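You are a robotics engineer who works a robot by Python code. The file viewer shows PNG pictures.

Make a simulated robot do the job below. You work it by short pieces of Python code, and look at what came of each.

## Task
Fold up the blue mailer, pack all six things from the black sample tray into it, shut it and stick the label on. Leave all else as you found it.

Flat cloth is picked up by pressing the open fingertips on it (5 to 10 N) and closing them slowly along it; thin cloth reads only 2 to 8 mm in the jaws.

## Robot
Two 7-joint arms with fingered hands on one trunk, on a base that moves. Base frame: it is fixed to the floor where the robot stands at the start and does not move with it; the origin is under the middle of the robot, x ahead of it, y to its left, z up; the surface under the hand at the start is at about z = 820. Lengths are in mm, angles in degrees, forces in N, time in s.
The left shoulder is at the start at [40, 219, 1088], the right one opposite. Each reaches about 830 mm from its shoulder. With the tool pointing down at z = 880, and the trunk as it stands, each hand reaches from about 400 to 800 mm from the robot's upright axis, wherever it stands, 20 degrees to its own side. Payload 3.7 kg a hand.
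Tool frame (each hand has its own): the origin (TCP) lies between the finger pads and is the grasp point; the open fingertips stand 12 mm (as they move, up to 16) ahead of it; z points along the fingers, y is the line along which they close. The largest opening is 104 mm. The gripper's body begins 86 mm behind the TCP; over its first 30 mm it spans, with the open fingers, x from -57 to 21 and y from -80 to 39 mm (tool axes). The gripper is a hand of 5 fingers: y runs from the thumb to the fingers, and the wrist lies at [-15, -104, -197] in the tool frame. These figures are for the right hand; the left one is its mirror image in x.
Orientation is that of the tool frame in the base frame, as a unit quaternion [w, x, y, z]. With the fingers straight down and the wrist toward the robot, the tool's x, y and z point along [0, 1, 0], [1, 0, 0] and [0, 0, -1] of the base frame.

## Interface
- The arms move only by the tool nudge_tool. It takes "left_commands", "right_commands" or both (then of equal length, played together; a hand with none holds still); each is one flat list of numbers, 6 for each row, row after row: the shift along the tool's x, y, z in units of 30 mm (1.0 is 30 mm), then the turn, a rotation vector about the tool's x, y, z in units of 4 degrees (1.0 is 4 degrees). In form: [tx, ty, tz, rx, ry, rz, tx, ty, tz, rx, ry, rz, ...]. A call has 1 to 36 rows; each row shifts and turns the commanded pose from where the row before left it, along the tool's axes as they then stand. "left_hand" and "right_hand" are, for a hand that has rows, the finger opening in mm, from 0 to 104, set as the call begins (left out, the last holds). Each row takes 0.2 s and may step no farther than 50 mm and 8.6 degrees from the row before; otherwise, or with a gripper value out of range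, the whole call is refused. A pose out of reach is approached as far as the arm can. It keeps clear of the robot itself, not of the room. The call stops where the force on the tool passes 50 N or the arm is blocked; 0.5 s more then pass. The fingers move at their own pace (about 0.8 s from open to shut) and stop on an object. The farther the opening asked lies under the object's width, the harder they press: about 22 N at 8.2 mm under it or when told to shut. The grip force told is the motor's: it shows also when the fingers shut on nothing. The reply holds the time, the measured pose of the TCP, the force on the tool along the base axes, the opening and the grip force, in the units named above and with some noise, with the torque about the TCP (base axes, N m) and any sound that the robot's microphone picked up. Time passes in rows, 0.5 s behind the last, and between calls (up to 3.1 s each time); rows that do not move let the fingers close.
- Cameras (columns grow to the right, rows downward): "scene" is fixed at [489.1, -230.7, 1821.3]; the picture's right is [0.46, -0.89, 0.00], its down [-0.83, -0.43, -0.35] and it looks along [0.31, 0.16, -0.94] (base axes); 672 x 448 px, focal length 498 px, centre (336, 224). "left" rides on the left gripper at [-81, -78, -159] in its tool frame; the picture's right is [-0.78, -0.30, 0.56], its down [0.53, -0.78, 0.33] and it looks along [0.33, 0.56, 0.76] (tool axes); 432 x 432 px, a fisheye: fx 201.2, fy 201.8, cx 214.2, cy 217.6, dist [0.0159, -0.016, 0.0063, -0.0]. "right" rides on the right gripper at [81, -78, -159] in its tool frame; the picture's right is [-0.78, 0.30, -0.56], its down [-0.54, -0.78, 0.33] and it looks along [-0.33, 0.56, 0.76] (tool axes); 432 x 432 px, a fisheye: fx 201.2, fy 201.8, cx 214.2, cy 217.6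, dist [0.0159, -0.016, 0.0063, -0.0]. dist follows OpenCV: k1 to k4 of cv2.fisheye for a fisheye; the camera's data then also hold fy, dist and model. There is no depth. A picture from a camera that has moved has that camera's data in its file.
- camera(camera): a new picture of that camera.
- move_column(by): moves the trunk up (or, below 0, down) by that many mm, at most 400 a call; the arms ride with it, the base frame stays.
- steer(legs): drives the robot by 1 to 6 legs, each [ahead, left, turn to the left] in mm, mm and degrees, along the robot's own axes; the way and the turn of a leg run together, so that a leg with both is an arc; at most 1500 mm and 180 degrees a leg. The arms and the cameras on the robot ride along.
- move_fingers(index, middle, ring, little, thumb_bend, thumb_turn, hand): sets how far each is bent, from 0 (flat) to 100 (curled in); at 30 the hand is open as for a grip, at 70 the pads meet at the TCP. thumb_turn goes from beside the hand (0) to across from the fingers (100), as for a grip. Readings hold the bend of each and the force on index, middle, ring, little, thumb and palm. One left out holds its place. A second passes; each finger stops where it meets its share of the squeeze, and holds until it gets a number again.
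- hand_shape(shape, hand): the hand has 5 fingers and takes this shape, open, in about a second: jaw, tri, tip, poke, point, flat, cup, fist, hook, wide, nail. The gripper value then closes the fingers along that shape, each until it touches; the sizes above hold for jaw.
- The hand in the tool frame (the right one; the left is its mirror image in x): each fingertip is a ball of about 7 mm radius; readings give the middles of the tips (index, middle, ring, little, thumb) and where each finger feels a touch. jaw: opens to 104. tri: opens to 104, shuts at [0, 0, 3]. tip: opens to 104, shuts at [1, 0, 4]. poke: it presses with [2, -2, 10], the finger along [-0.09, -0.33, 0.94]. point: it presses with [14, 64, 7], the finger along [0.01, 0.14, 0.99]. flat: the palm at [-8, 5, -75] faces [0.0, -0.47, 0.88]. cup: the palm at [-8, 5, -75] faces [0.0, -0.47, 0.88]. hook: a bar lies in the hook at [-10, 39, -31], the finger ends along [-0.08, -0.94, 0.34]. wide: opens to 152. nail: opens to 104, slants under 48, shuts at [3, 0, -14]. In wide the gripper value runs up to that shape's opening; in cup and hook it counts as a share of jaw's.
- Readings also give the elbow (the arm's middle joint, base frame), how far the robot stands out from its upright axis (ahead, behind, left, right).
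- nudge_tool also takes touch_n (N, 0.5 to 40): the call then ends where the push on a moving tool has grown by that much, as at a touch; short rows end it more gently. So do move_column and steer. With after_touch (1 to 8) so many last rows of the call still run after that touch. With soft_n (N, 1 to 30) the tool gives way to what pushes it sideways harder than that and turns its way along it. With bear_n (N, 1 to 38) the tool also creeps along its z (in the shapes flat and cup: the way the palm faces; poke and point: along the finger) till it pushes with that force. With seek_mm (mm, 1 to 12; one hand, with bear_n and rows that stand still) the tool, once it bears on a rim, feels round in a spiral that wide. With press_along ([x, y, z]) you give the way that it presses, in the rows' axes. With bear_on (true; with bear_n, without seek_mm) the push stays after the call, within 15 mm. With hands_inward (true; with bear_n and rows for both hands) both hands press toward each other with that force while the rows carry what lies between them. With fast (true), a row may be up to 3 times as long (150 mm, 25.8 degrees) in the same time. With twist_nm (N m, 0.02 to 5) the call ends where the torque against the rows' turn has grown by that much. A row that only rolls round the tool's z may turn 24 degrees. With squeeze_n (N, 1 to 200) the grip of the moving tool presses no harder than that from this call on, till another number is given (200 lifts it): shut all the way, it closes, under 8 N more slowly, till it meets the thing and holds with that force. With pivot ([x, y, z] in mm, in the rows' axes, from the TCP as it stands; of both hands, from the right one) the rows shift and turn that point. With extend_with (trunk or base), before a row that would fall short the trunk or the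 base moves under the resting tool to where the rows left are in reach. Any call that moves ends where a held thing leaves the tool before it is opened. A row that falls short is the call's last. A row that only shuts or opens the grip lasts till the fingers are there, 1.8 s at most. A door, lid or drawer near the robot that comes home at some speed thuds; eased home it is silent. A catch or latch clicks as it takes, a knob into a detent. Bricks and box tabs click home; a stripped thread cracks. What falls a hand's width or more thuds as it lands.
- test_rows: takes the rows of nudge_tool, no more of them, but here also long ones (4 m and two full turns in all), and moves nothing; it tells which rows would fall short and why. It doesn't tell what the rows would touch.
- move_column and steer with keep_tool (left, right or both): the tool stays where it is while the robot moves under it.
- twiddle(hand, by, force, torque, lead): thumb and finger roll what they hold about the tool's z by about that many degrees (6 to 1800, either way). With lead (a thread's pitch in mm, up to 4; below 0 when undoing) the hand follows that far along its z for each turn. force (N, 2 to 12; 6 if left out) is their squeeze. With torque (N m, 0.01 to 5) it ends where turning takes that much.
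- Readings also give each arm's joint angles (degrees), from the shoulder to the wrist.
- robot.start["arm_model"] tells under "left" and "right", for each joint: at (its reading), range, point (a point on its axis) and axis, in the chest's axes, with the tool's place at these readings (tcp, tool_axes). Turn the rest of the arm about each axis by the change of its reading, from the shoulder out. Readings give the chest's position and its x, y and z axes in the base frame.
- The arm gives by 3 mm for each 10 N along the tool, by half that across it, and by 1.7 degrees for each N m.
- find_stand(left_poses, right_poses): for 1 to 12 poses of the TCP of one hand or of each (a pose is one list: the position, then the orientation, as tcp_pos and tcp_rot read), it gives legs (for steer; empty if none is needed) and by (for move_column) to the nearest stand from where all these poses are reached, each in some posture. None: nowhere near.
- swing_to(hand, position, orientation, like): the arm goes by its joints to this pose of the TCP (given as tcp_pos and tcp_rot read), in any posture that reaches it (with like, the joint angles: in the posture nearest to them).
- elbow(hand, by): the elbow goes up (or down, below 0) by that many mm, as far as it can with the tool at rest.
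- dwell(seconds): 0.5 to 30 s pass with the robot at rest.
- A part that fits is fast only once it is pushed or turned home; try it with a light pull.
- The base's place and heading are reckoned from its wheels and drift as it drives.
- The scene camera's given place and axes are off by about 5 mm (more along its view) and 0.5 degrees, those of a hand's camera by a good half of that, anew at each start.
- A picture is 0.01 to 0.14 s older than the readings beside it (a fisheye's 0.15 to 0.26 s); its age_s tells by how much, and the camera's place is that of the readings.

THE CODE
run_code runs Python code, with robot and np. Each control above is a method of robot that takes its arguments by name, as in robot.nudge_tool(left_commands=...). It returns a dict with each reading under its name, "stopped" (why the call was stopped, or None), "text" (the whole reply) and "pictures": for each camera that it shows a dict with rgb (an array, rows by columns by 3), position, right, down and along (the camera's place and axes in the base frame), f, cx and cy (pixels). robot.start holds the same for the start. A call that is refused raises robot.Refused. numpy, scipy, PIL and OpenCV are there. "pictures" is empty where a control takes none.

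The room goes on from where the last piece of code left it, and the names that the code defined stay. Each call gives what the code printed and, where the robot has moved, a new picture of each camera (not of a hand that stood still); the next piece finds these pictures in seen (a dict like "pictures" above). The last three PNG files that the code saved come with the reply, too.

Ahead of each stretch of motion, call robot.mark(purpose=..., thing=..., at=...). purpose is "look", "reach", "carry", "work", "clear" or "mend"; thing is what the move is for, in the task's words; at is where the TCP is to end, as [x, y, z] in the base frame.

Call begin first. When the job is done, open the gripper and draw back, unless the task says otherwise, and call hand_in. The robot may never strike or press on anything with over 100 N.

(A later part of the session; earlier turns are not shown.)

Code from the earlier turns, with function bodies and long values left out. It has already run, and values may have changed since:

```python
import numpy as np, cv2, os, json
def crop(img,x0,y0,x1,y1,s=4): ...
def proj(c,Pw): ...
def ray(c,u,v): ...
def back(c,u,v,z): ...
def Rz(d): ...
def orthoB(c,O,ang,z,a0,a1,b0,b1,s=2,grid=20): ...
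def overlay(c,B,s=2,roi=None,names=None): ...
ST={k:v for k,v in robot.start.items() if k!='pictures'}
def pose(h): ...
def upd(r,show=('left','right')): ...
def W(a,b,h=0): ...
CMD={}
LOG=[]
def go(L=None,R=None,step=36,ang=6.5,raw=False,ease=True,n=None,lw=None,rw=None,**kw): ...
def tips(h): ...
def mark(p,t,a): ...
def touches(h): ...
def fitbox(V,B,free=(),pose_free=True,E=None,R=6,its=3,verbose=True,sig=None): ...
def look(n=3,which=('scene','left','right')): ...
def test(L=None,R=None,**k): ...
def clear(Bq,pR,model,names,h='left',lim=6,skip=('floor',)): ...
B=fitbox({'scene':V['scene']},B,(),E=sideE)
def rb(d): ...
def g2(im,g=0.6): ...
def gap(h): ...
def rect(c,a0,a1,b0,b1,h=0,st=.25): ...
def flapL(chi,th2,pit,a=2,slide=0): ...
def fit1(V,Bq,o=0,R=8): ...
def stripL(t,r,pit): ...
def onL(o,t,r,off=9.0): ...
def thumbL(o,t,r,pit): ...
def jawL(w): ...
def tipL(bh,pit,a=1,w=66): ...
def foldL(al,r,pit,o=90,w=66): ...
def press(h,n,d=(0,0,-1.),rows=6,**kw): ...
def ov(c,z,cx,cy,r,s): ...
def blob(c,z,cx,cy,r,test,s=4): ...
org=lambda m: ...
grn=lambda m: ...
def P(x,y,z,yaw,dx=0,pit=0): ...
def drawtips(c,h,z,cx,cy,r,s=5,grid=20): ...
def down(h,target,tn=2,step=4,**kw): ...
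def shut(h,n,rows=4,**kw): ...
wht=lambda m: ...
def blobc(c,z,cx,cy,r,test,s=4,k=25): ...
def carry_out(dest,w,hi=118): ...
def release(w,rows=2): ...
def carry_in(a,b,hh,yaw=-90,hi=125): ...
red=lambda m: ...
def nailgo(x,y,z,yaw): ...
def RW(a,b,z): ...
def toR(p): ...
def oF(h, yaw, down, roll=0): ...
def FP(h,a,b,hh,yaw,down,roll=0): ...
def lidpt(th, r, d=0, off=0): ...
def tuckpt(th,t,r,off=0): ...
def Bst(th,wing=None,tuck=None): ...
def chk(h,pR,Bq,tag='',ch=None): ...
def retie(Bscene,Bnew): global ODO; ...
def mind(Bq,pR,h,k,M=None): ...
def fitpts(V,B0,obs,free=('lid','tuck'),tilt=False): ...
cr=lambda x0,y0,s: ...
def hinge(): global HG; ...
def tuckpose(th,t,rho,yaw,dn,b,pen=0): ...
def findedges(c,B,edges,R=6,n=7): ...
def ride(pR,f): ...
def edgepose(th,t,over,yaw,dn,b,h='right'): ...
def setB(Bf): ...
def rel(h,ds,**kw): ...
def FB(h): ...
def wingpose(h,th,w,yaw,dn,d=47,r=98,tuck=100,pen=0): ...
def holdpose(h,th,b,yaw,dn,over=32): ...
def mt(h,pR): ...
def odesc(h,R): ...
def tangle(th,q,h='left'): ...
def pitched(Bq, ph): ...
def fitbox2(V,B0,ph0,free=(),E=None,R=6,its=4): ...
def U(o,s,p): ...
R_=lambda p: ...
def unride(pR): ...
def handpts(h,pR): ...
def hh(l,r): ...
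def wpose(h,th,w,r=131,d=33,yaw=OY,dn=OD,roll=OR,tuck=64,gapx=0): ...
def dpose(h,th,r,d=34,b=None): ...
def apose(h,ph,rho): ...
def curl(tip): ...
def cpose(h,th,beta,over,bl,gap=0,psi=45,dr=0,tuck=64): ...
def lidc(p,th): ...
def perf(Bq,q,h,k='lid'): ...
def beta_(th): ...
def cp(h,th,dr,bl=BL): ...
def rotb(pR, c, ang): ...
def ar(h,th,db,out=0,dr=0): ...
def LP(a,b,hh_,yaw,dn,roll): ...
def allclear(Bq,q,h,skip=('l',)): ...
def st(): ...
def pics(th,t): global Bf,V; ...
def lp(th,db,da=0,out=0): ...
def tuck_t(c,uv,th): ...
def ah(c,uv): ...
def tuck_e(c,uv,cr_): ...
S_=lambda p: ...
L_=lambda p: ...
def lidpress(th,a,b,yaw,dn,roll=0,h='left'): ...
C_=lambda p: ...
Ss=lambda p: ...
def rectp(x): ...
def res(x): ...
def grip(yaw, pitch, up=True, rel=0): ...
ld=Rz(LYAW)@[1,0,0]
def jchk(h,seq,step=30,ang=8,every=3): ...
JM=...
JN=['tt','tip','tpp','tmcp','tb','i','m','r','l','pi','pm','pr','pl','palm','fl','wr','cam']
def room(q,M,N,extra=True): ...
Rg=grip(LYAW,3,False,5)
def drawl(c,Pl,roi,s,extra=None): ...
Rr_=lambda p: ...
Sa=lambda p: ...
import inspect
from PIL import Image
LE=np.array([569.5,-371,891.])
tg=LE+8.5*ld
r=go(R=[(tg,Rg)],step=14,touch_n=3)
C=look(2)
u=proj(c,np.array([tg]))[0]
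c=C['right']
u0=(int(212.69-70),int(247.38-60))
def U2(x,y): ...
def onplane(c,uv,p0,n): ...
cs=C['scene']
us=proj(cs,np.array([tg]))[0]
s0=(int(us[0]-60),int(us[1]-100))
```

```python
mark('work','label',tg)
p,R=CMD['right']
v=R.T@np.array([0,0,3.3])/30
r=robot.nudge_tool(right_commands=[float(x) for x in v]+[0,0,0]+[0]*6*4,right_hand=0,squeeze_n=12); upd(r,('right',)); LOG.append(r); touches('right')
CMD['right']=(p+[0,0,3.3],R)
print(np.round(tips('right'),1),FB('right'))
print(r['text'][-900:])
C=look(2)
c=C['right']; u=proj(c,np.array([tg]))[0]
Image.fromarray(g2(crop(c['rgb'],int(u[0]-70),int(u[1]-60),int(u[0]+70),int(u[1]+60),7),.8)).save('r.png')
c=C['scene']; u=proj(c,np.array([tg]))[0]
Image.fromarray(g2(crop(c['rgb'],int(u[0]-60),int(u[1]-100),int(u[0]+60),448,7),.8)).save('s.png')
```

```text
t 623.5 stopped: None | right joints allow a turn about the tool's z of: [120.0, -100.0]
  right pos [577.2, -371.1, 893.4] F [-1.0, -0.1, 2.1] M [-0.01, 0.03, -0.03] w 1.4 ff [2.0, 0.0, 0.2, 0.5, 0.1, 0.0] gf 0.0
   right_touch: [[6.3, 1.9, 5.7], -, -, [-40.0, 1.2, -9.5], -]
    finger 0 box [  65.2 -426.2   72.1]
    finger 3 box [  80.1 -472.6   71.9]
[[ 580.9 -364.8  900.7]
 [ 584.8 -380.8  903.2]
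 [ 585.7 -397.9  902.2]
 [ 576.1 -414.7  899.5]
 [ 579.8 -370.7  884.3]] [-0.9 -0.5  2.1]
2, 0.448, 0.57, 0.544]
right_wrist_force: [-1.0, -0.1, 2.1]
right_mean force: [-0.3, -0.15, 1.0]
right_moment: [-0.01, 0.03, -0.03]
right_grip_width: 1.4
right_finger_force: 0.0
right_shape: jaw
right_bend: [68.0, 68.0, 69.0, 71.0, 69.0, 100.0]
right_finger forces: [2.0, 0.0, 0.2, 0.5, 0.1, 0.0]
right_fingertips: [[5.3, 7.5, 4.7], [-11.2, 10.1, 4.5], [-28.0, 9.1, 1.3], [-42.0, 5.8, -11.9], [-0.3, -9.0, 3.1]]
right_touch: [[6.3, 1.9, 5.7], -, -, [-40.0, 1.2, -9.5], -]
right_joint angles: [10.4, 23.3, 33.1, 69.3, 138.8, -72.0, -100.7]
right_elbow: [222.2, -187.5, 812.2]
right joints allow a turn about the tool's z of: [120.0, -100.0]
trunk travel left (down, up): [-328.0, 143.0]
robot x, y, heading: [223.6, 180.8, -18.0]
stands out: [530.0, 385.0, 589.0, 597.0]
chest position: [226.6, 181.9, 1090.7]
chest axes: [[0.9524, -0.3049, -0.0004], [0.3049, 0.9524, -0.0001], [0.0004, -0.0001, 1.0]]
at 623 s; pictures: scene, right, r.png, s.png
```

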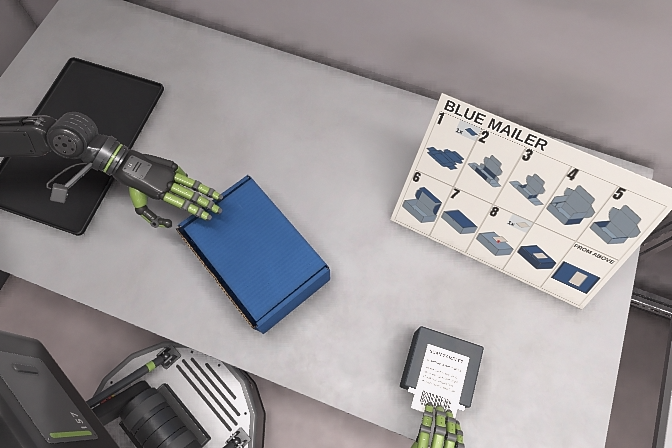

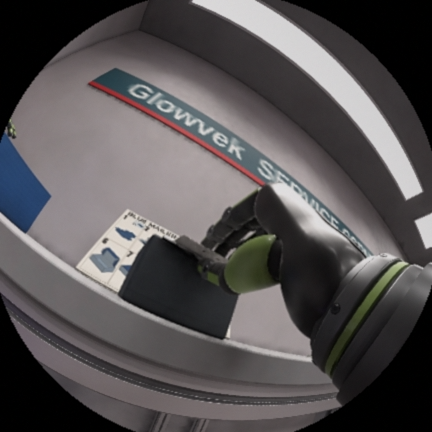

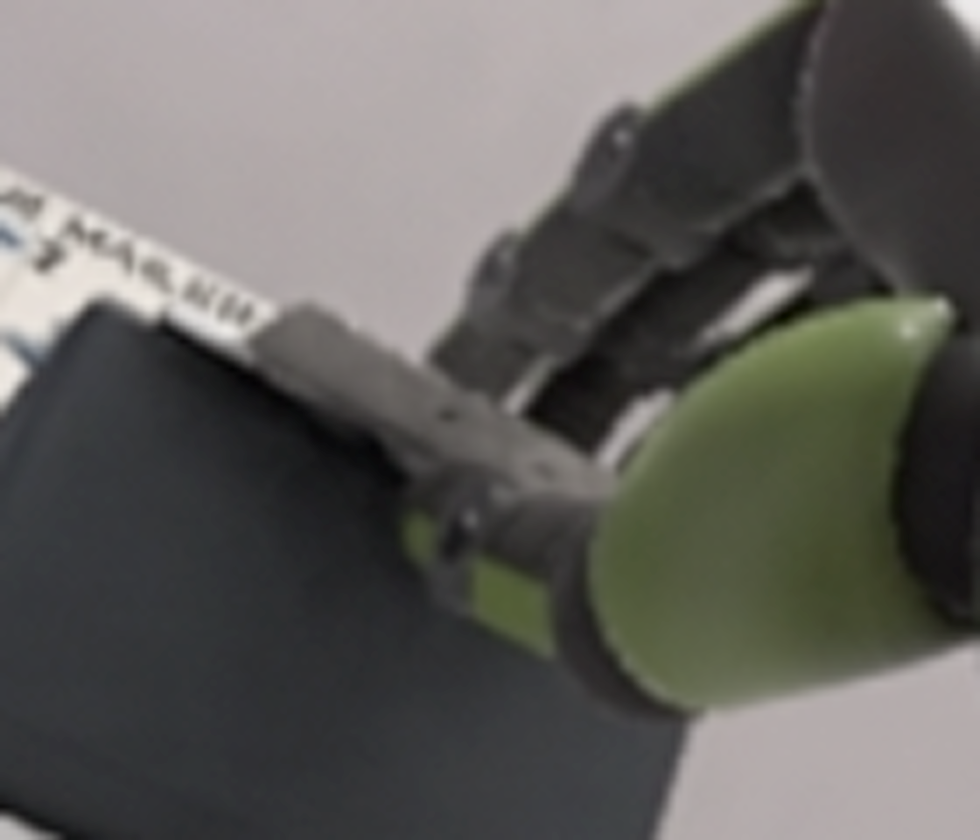

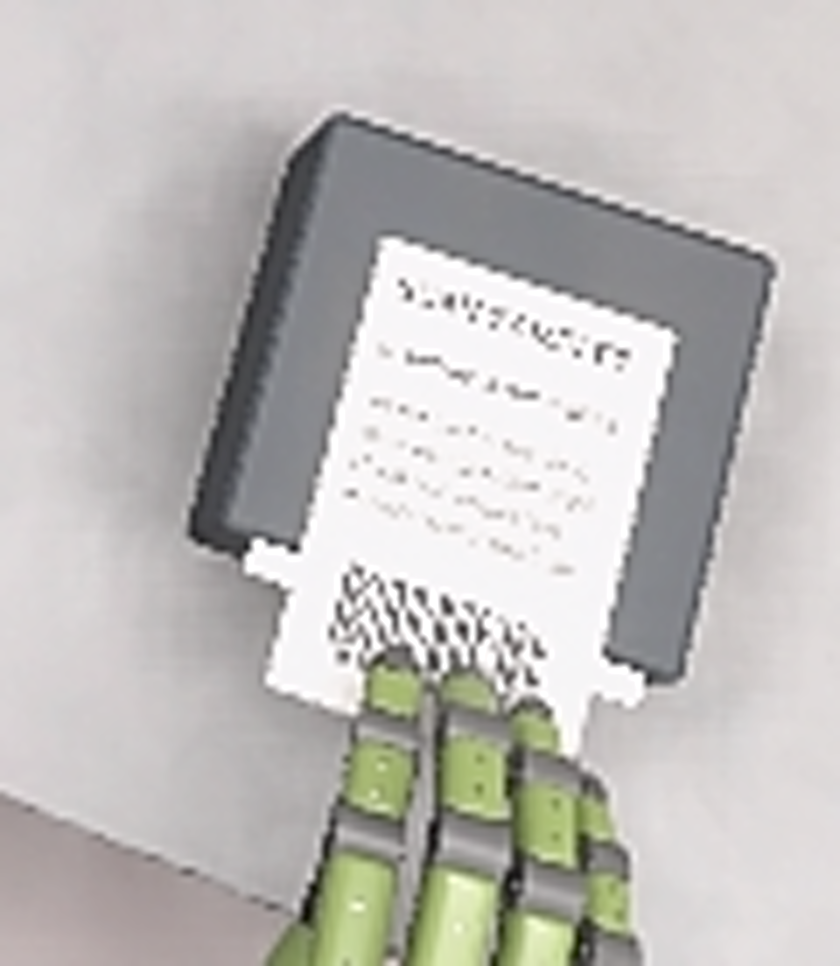

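```python
r=robot.dwell(seconds=0.6); upd(r,('right',)); LOG.append(r); touches('right')
print(ST['right_fingertips'],ST['right_bend'],FB('right'))
```

```text
t 624.1 stopped: None | 
  right pos [576.8, -370.2, 892.8] F [1.4, -0.6, 2.9] M [-0.02, -0.06, -0.01] w 0.1 ff [7.2, 2.2, 1.2, 0.8, 2.0, 0.1] gf 11.7
   right_touch: [[6.2, 1.9, 5.4], [-10.6, 2.2, 4.1], [-28.1, 1.5, 1.1], [-40.2, 0.3, -9.6], [-0.6, 1.6, 2.5]]
    finger 0 box [  64.3 -425.8   71.5]
    finger 1 box [  73.1 -440.2   71.8]
    finger 2 box [  80.9 -456.1   71.2]
    finger 3 box [  79.3 -472.2   70.4]
    finger 4 box [  66.  -433.    71.4]
[[5.9, 6.3, 4.1], [-10.8, 8.3, 3.7], [-27.5, 7.8, -0.1], [-43.0, 5.5, -12.8], [0.0, -5.0, 2.3]] [69.0, 70.0, 70.0, 71.0, 71.0, 100.0] [ 1.5 -0.   2.9]
at 624 s; pictures: scene
```

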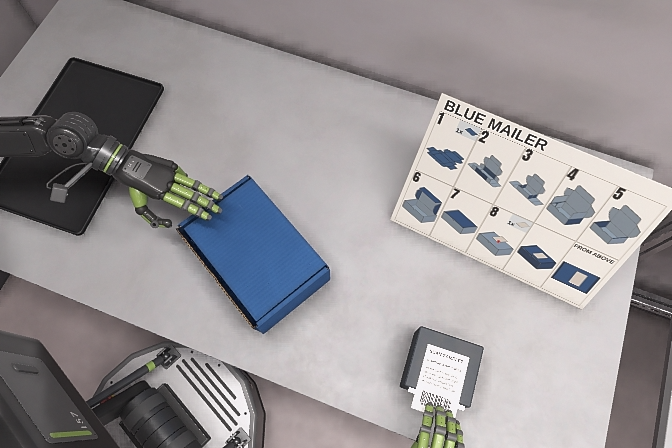

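```python
p,R=CMD['right']
t1=p-22*ld+[0,0,14]
mark('carry','label',W(-47,-21,115))
r=go(R=[(t1,R)],step=6,touch_n=9); touches('right'); print(r['text'][:200] if r['stopped'] else '', ST['right_fingertips'],FB('right'), [l for l in r['text'].split('\n') if 'sound' in l.lower() or 'heard' in l.lower()])
C=look(2)
c=C['right']; u=proj(c,np.array([t1]))[0]
Image.fromarray(g2(crop(c['rgb'],int(u[0]-90),int(u[1]-60),int(u[0]+60),int(u[1]+70),6),.8)).save('r.png')
c=C['scene']
Image.fromarray(g2(crop(c['rgb'],s0[0],s0[1],s0[0]+120,448,7),.8)).save('s.png')
c=C['left']; u=proj(c,np.array([t1]))[0]
Image.fromarray(g2(crop(c['rgb'],int(u[0]-55),int(u[1]-35),int(u[0]+35),int(u[1]+45),10),.8)).save('l.png')
```

```text
t 625.4 stopped: stopped in row 4 (right hand): the force on the tool changed by as much as was asked; the commanded pose now lies on the row's line, as far along as the tool got | right joints allow a turn about the tool's z of: [120.0, -100.0] / stopped in row 4 (right hand): the force on the tool changed by as much as was asked; the commanded pose now lies on the row's line, as far along as the tool got
  right pos [572.8, -370.8, 895.7] F [-1.9, -0.4, 0.6] M [-0.01, 0.01, -0.01] w 0.1 ff [7.2, 1.9, 1.2, 0.3, 9.8, 0.1] gf 12.3
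   right rows 6 box [  60.  -436.1   72.8] err [ 16.6   2.3 -12.6] 0.2
   right_touch: [[6.0, 1.3, 5.1], [-10.4, 1.5, 2.8], [-26.5, 0.6, 0.2], [-39.4, 0.8, -9.6], [0.5, 1.5, 2.0]]
    finger 0 box [  60.7 -428.2   73.9]
    finger 1 box [  68.4 -442.8   74.1]
    finger 2 box [  75.7 -457.4   73.2]
    finger 3 box [  75.4 -473.6   73.8]
    finger 4 box [  61.4 -434.5   74.2]
clock: 625.4
left_tcp_pos: [678.0, 217.0, 913.2]
left_tcp_rot: [0.184, 0.98, 0.07, -0.014]
left_wrist_force: [-0.2, 0.0, 1.0]
left_moment: [-0.03, 0.0, 0.01]
left_grip_width: 63.5
left_finger_force: 0 [[6.4, 6.1, 3.6], [-11.5, 7.0, 2.9], [-27.6, 7.5, -0.3], [-41.6, 5.4, -12.9], [0.0, -5.0, 2.3]] [-1.6 -1.1  0.6] []
at 625 s; pictures: scene, right, r.png, s.png, l.png
```

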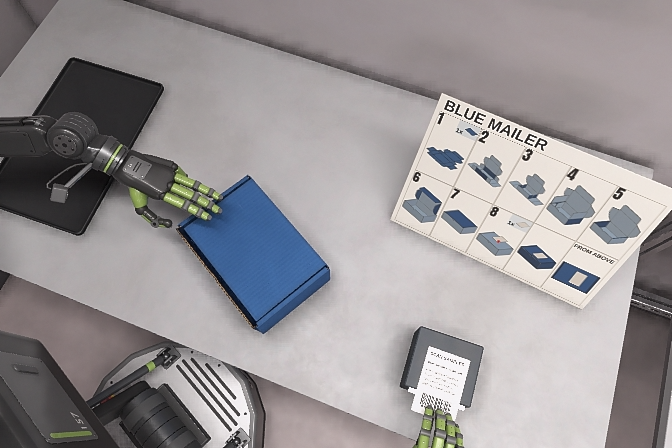

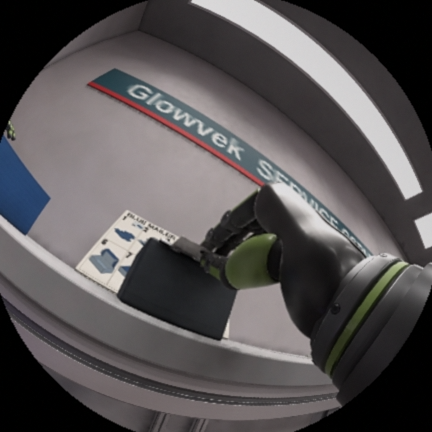

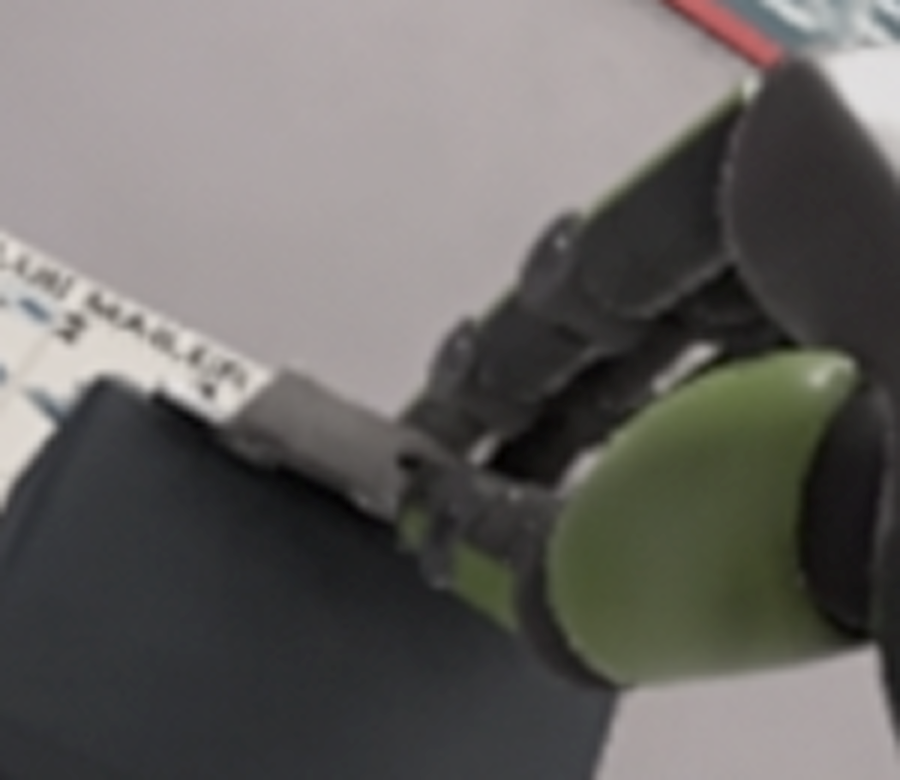

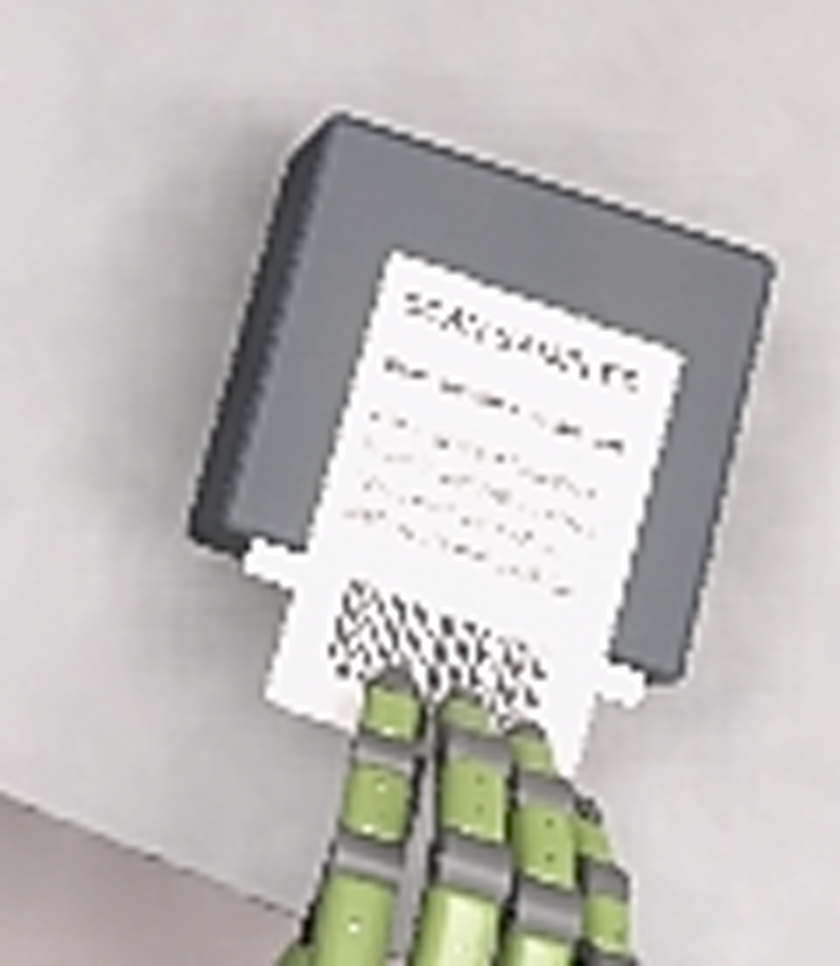

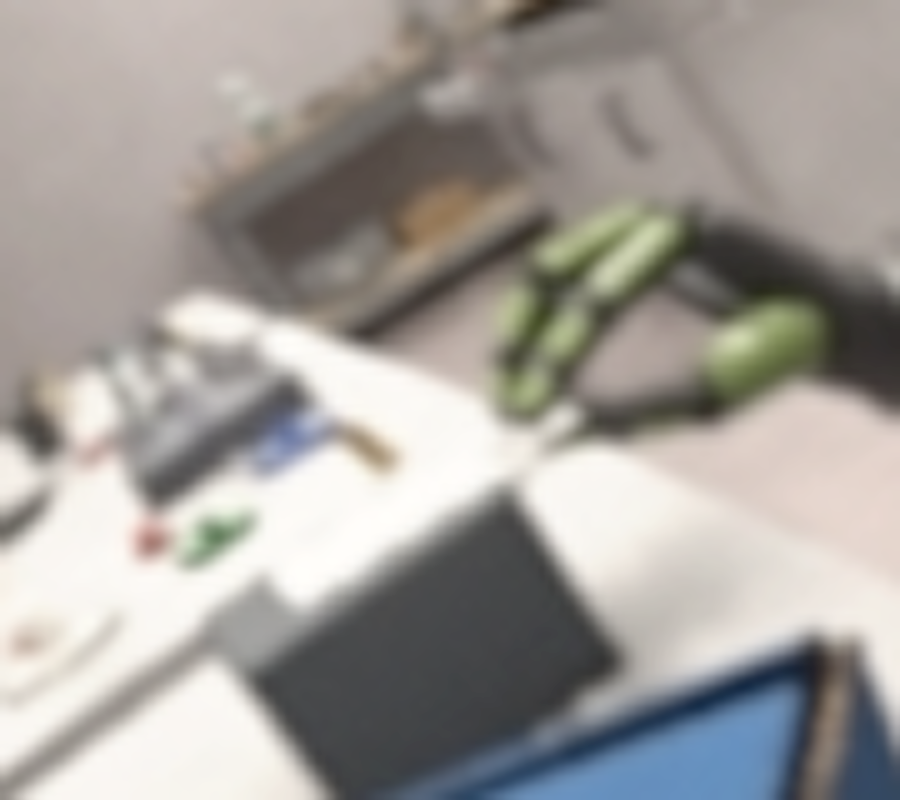

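```python
p,R=pose('right')
seq=[(p-4*ld+[0,0,22],Rg),(p-6*ld+[0,12,55],Rg),(np.array([572,-300,975.]),grip(3,4,False,5))]
for q in seq: print(room(q,JM,JN))
test(R=seq)
r=go(R=seq,step=16); touches('right'); print(ST['right_fingertips'],FB('right'))
C=look(3)
t1=pose('right')[0]+50*ld
for k,n,hw,s in [('right','r',80,6),('scene','s',60,7),('left','l',50,9)]:
    c=C[k]; u=proj(c,np.array([t1]))[0]; H,Wd=c['rgb'].shape[:2]
    roi=(max(0,int(u[0]-hw)),max(0,int(u[1]-hw)),min(Wd,int(u[0]+hw)),min(H,int(u[1]+hw))); print(k,roi,s)
    Image.fromarray(g2(crop(c['rgb'],*roi,s),.8)).save(n+'.png')
```

```text
table:tmcp37 disp:tt23 bar:tt14
disp:tt38 bar:tt33

5 rows: every row is in reach
t 628.3 stopped: None | right joints allow a turn about the tool's z of: [90.0, -140.0]
  right pos [573.2, -299.6, 973.4] F [0.8, -0.4, 0.0] M [0.02, -0.03, 0.03] w 0.1 ff [4.9, 1.5, 0.0, 0.0, 6.9, 0.0] gf 8.5
   right rows 9 box [  33.7 -369.9  150.5] err [ 1.2  0.4 -1.6] 0.3
   right_touch: [[6.5, 0.8, 3.8], [-11.9, 1.5, 2.4], -, -, [0.0, 0.8, 2.8]]
    finger 0 box [  33.8 -362.4  151. ]
    finger 1 box [  41.9 -378.9  151.8]
    finger 4 box [  36.2 -368.5  151.1]
[[6.8, 5.2, 4.3], [-11.5, 6.6, 4.2], [-26.5, 5.9, 0.2], [-41.9, 6.0, -12.1], [0.0, -5.0, 2.3]] [ 0.9 -0.1  0. ]
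right (107, 176, 267, 336) 6
scene (350, 300, 470, 420) 7
left (172, 42, 272, 142) 9
at 628 s; pictures: scene, right, r.png, s.png, l.png
```

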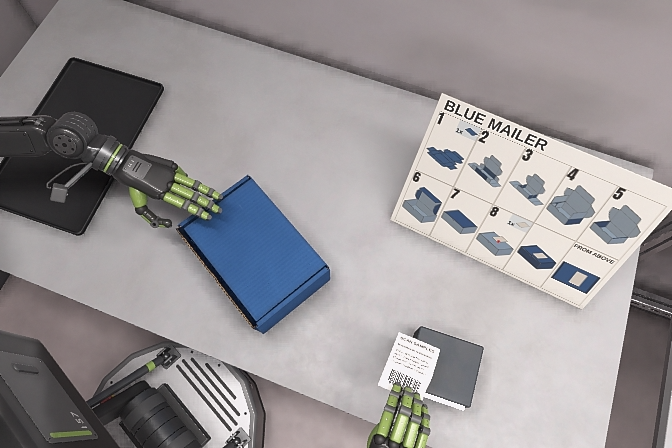

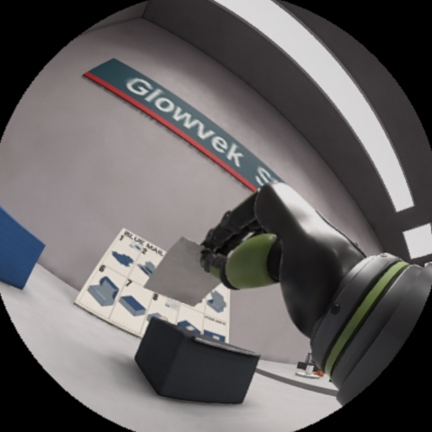

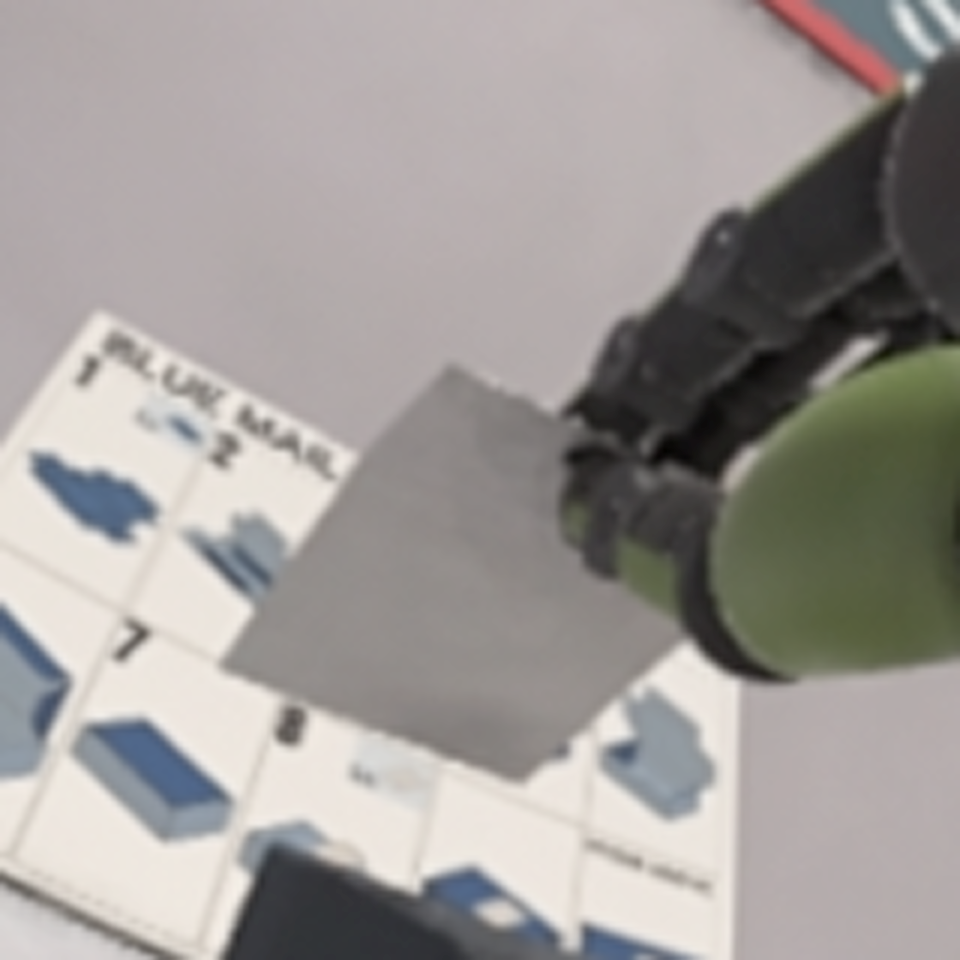

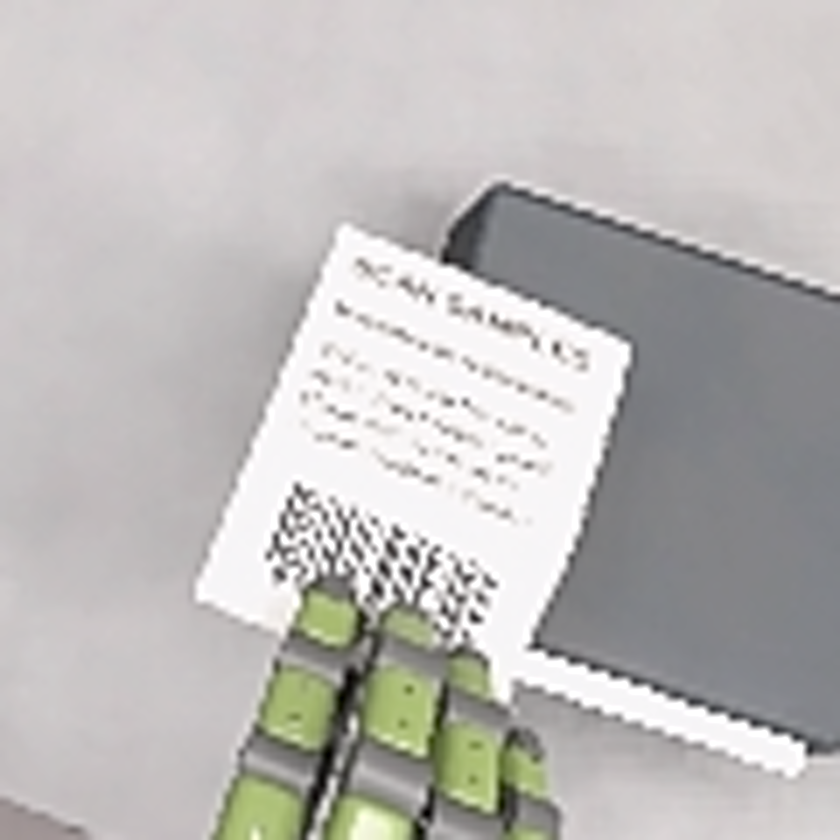

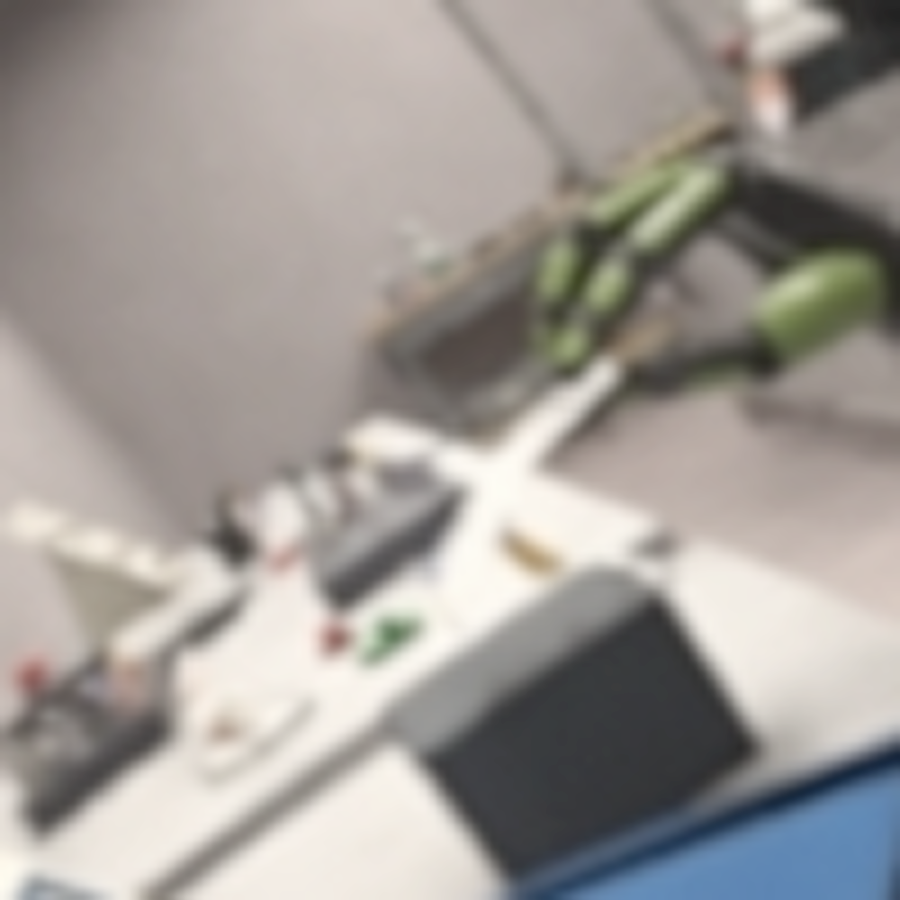

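```python
def UU(o,s,px): return (o[0]+(px[0]+.5)/s-.5,o[1]+(px[1]+.5)/s-.5)
def tri2(obs):
    A=np.zeros((3,3)); b=np.zeros(3); rs=[]
    for c,uv in obs:
        d=ray(c,*uv); d=d[1] if isinstance(d,tuple) else d; d=d/np.linalg.norm(d); o=np.array(c['position']); M=np.eye(3)-np.outer(d,d); A+=M; b+=M@o; rs.append((M,o))
    x=np.linalg.solve(A,b); return x,[round(float(np.linalg.norm(M@(x-o))),1) for M,o in rs]
p,R=pose('right'); Rl=grip(3,4,False,0)
for nm,ps,pr in [('NL',(195,595),(447,365)),('FL',(342,224),(220,667)),('FR',(634,347),(524,783))]:
    x,e=tri2([(C['scene'],UU((350,300),7,ps)),(C['right'],UU((107,176),6,pr))]); print(nm,np.round(x,1),e,'rel',np.round(Rz(-3)@(x-p),1))
print(np.round((proj(C['right'],tips('right'))-[107,176]+.5)*6-.5))
```

```text
NL [ 563.8 -264.3  968.7] [2.1, 2.1] rel [-7.5 35.8 -4.7]
FL [ 664.4 -259.9  922. ] [2.8, 2.8] rel [ 93.1  34.8 -51.4]
FR [ 670.  -335.   926.9] [1.8, 1.8] rel [ 94.8 -40.4 -46.5]
[[587. 411.]
 [675. 457.]
 [754. 496.]
 [865. 522.]
 [607. 483.]]
at 628 s; pictures: none, as the robot has not moved
```

```python
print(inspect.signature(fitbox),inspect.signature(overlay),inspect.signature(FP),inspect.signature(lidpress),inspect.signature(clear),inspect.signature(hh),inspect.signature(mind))
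print({k:round(v,1) for k,v in B.items() if isinstance(v,(int,float))})
for pit in (10,15,20,25,30):
    for hz in (100,105,110,115):
        print(pit,hz,room((W(-45,-19,hz),grip(B['yaw'],pit,False,5)),JM,JN),end=' | ')
    print()
im=orthoB(C['scene'],(B['x'],B['y']),B['yaw'],B['z']+80,-130,130,-160,160,3,20)
Image.fromarray(im).save('s.png')
```

```text
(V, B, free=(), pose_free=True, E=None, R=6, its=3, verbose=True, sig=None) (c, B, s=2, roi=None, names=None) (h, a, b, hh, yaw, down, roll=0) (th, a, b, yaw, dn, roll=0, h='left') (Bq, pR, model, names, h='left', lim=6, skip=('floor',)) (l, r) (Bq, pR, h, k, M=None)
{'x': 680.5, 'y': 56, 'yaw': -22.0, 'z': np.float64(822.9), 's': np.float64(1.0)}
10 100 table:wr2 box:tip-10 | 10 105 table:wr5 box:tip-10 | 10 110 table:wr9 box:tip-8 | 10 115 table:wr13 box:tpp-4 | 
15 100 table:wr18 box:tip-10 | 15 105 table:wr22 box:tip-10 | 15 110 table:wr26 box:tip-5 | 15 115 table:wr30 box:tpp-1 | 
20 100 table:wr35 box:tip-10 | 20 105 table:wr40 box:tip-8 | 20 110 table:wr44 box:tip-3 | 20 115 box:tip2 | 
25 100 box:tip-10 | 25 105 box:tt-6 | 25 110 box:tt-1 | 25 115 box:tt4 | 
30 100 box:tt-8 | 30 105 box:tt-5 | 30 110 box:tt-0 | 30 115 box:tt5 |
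at 628 s; pictures: s.png
```

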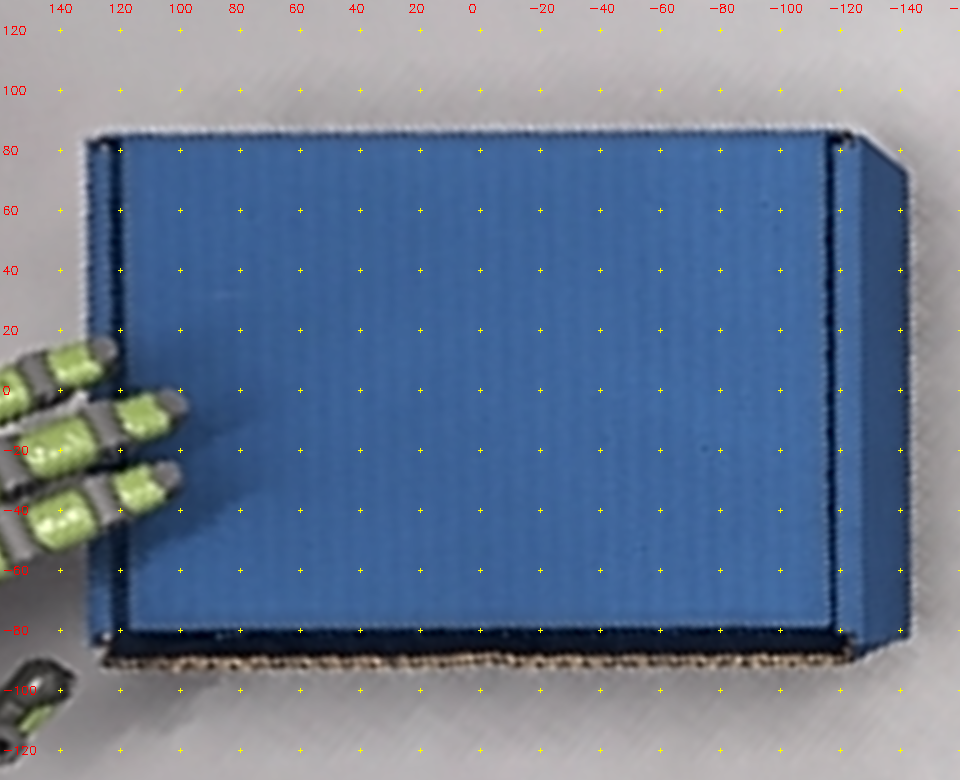

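```python
Cs=look(8,('scene',))['scene']
Image.fromarray(g2(crop(Cs['rgb'],468,205,612,310,8),1.2)).save('sheet.png')
```

```text
at 628 s; pictures: sheet.png
```

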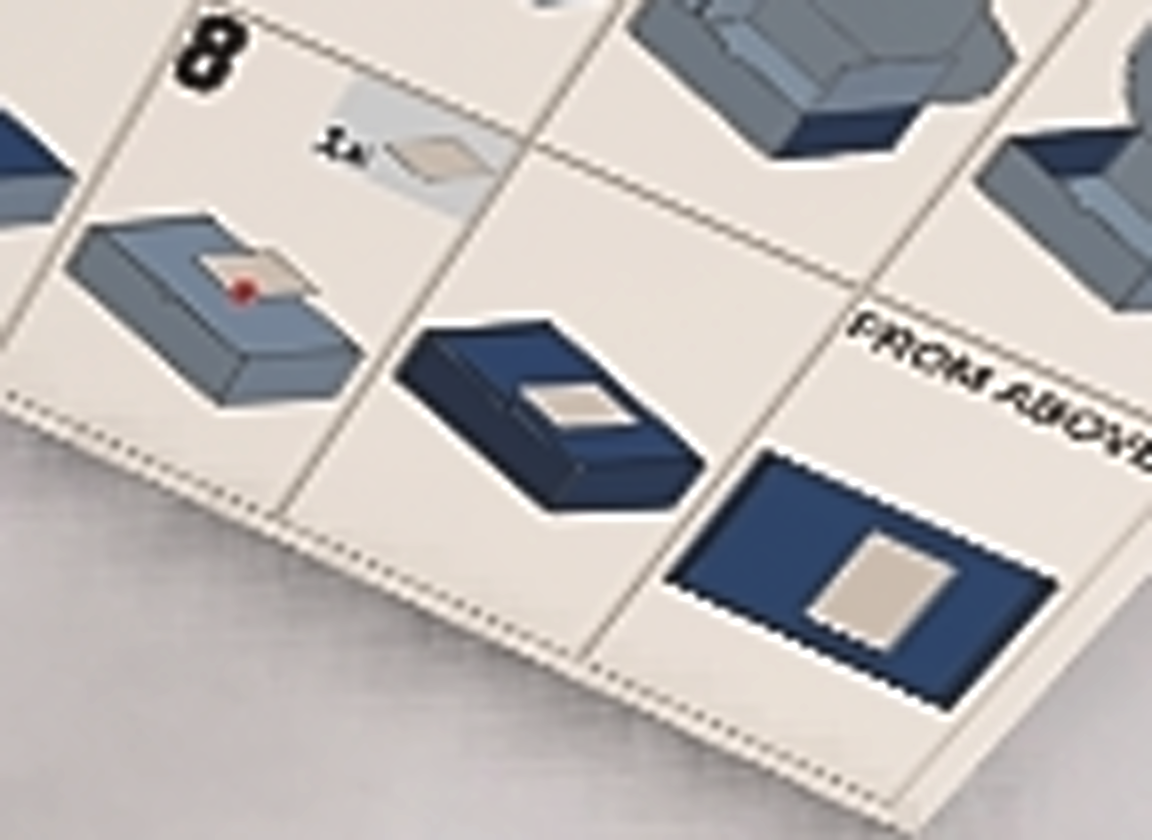

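```python
print([(n,np.round(m).tolist()) for n,m in zip(JN,JM) if n.startswith('t')])
yw=B['yaw']-0.4
seq=[(W(-5,-270,176),grip(-5,8,False,5)),(W(-26,-120,178),grip(-17,15,False,5)),(W(-28,-17,166),grip(yw,18,False,5))]
for q in seq: print(np.round(q[0]),room(q,JM,JN))
print(test(R=seq)); jchk('right',seq,every=4)
```

```text
[('tt', [0.0, -22.0, 2.0, 8.0]), ('tip', [5.0, -30.0, -22.0, 10.0]), ('tpp', [12.0, -45.0, -45.0, 12.0]), ('tmcp', [15.0, -52.0, -65.0, 15.0]), ('tb', [12.0, -40.0, -90.0, 18.0])]
[ 575. -192.  999.] 
[ 611.  -46. 1001.] 
[648.  51. 989.] box:tmcp42
12 rows: every row is in reach
{'stopped': None, 'text': 'every row is in reach\nright fingertips at the last pose, as now bent (base frame): [[655.0, 55.0, 991.0], [651.0, 39.0, 993.0], [642.0, 24.0, 993.0], [626.0, 14.0, 996.0], [649.0, 51.0, 982.0]]', 'every row is in reach': '', 'right fingertips at the last pose, as now bent (base frame)': [[655.0, 55.0, 991.0], [651.0, 39.0, 993.0], [642.0, 24.0, 993.0], [626.0, 14.0, 996.0], [649.0, 51.0, 982.0]], 'pictures': {}}
  0 [ 574 -272  981] [-4, 16, 29, 111, 128, -41, -88] e0/0 elb [ 165 -128  788]
  4 [ 578 -163 1000] [-14, 11, 11, 136, 88, -13, -63] e0/0 elb [122 -86 786]
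  8 [ 609  -54 1001] [-17, -21, -10, 141, 32, -19, -50] e0/0 elb [167  93 804]
  12 [648  51 989] [-14, -21, -37, 126, -83, -21, 46] e0/0 elb [179  97 805]
at 628 s; pictures: scene
```

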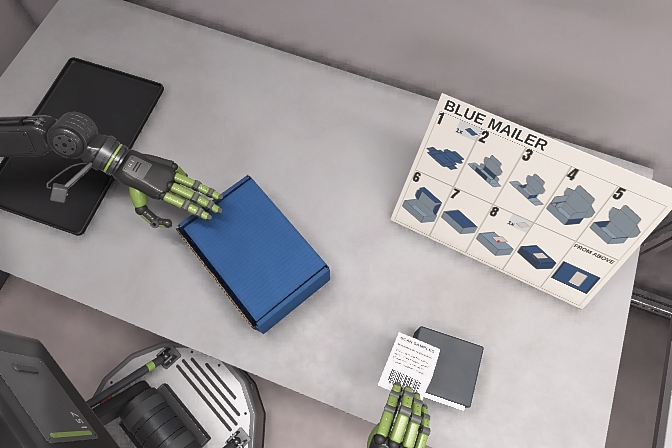

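```python
mark('carry','label',seq[-1][0])
r=go(R=seq,step=26); touches('right'); print(ST['right_fingertips'],FB('right'),ST['right_joint angles'],ST['right_elbow'])
C=look(3)
def shots(t1,hws=(80,60,60),ss=(6,7,7)):
    O={}
    for (k,n),hw,s in zip([('right','r'),('scene','s'),('left','l')],hws,ss):
        c=C[k]; u=proj(c,np.array([t1]))[0]; H,Wd=c['rgb'].shape[:2]
        roi=(max(0,int(u[0]-hw)),max(0,int(u[1]-hw)),min(Wd,int(u[0]+hw)),min(H,int(u[1]+hw))); O[k]=(roi[:2],s)
        Image.fromarray(g2(crop(c['rgb'],*roi,s),.8)).save(n+'.png')
    print(O); return O
O=shots(W(5,-19,120),(90,70,80),(5,7,6))
```

```text
t 632.3 stopped: None | right joints allow a turn about the tool's z of: [20.0, -60.0]
  right pos [648.3, 52.9, 988.4] F [0.2, -1.2, -0.2] M [0.0, 0.01, 0.03] w 0.1 ff [4.9, 1.7, 0.1, 0.0, 7.4, 0.0] gf 8.8
   right rows 16 box [-28.7 -14.9 165.5] err [ 0.1  2.2 -0.5] 0.2
   right_touch: [[4.9, 0.0, 2.8], [-10.4, 2.1, 2.6], -, -, [0.2, 0.0, 3.6]]
    finger 0 box [-26.4  -9.8 164.7]
    finger 1 box [-24.8 -25.1 166.4]
    finger 4 box [-25.3 -14.5 164.4]
[[6.8, 5.2, 4.3], [-11.5, 6.6, 4.2], [-26.5, 5.9, 0.2], [-42.5, 10.5, -12.8], [0.0, -5.0, 2.3]] [ 0.6 -1.  -0.2] [11.3, 4.2, -55.6, 126.4, 104.5, 58.5, -122.3] [266.5, -69.7, 782.7]
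{'right': ((95, 197), 5), 'scene': ((187, 176), 7), 'left': ((127, 71), 6)}
at 632 s; pictures: scene, right, r.png, s.png, l.png
```

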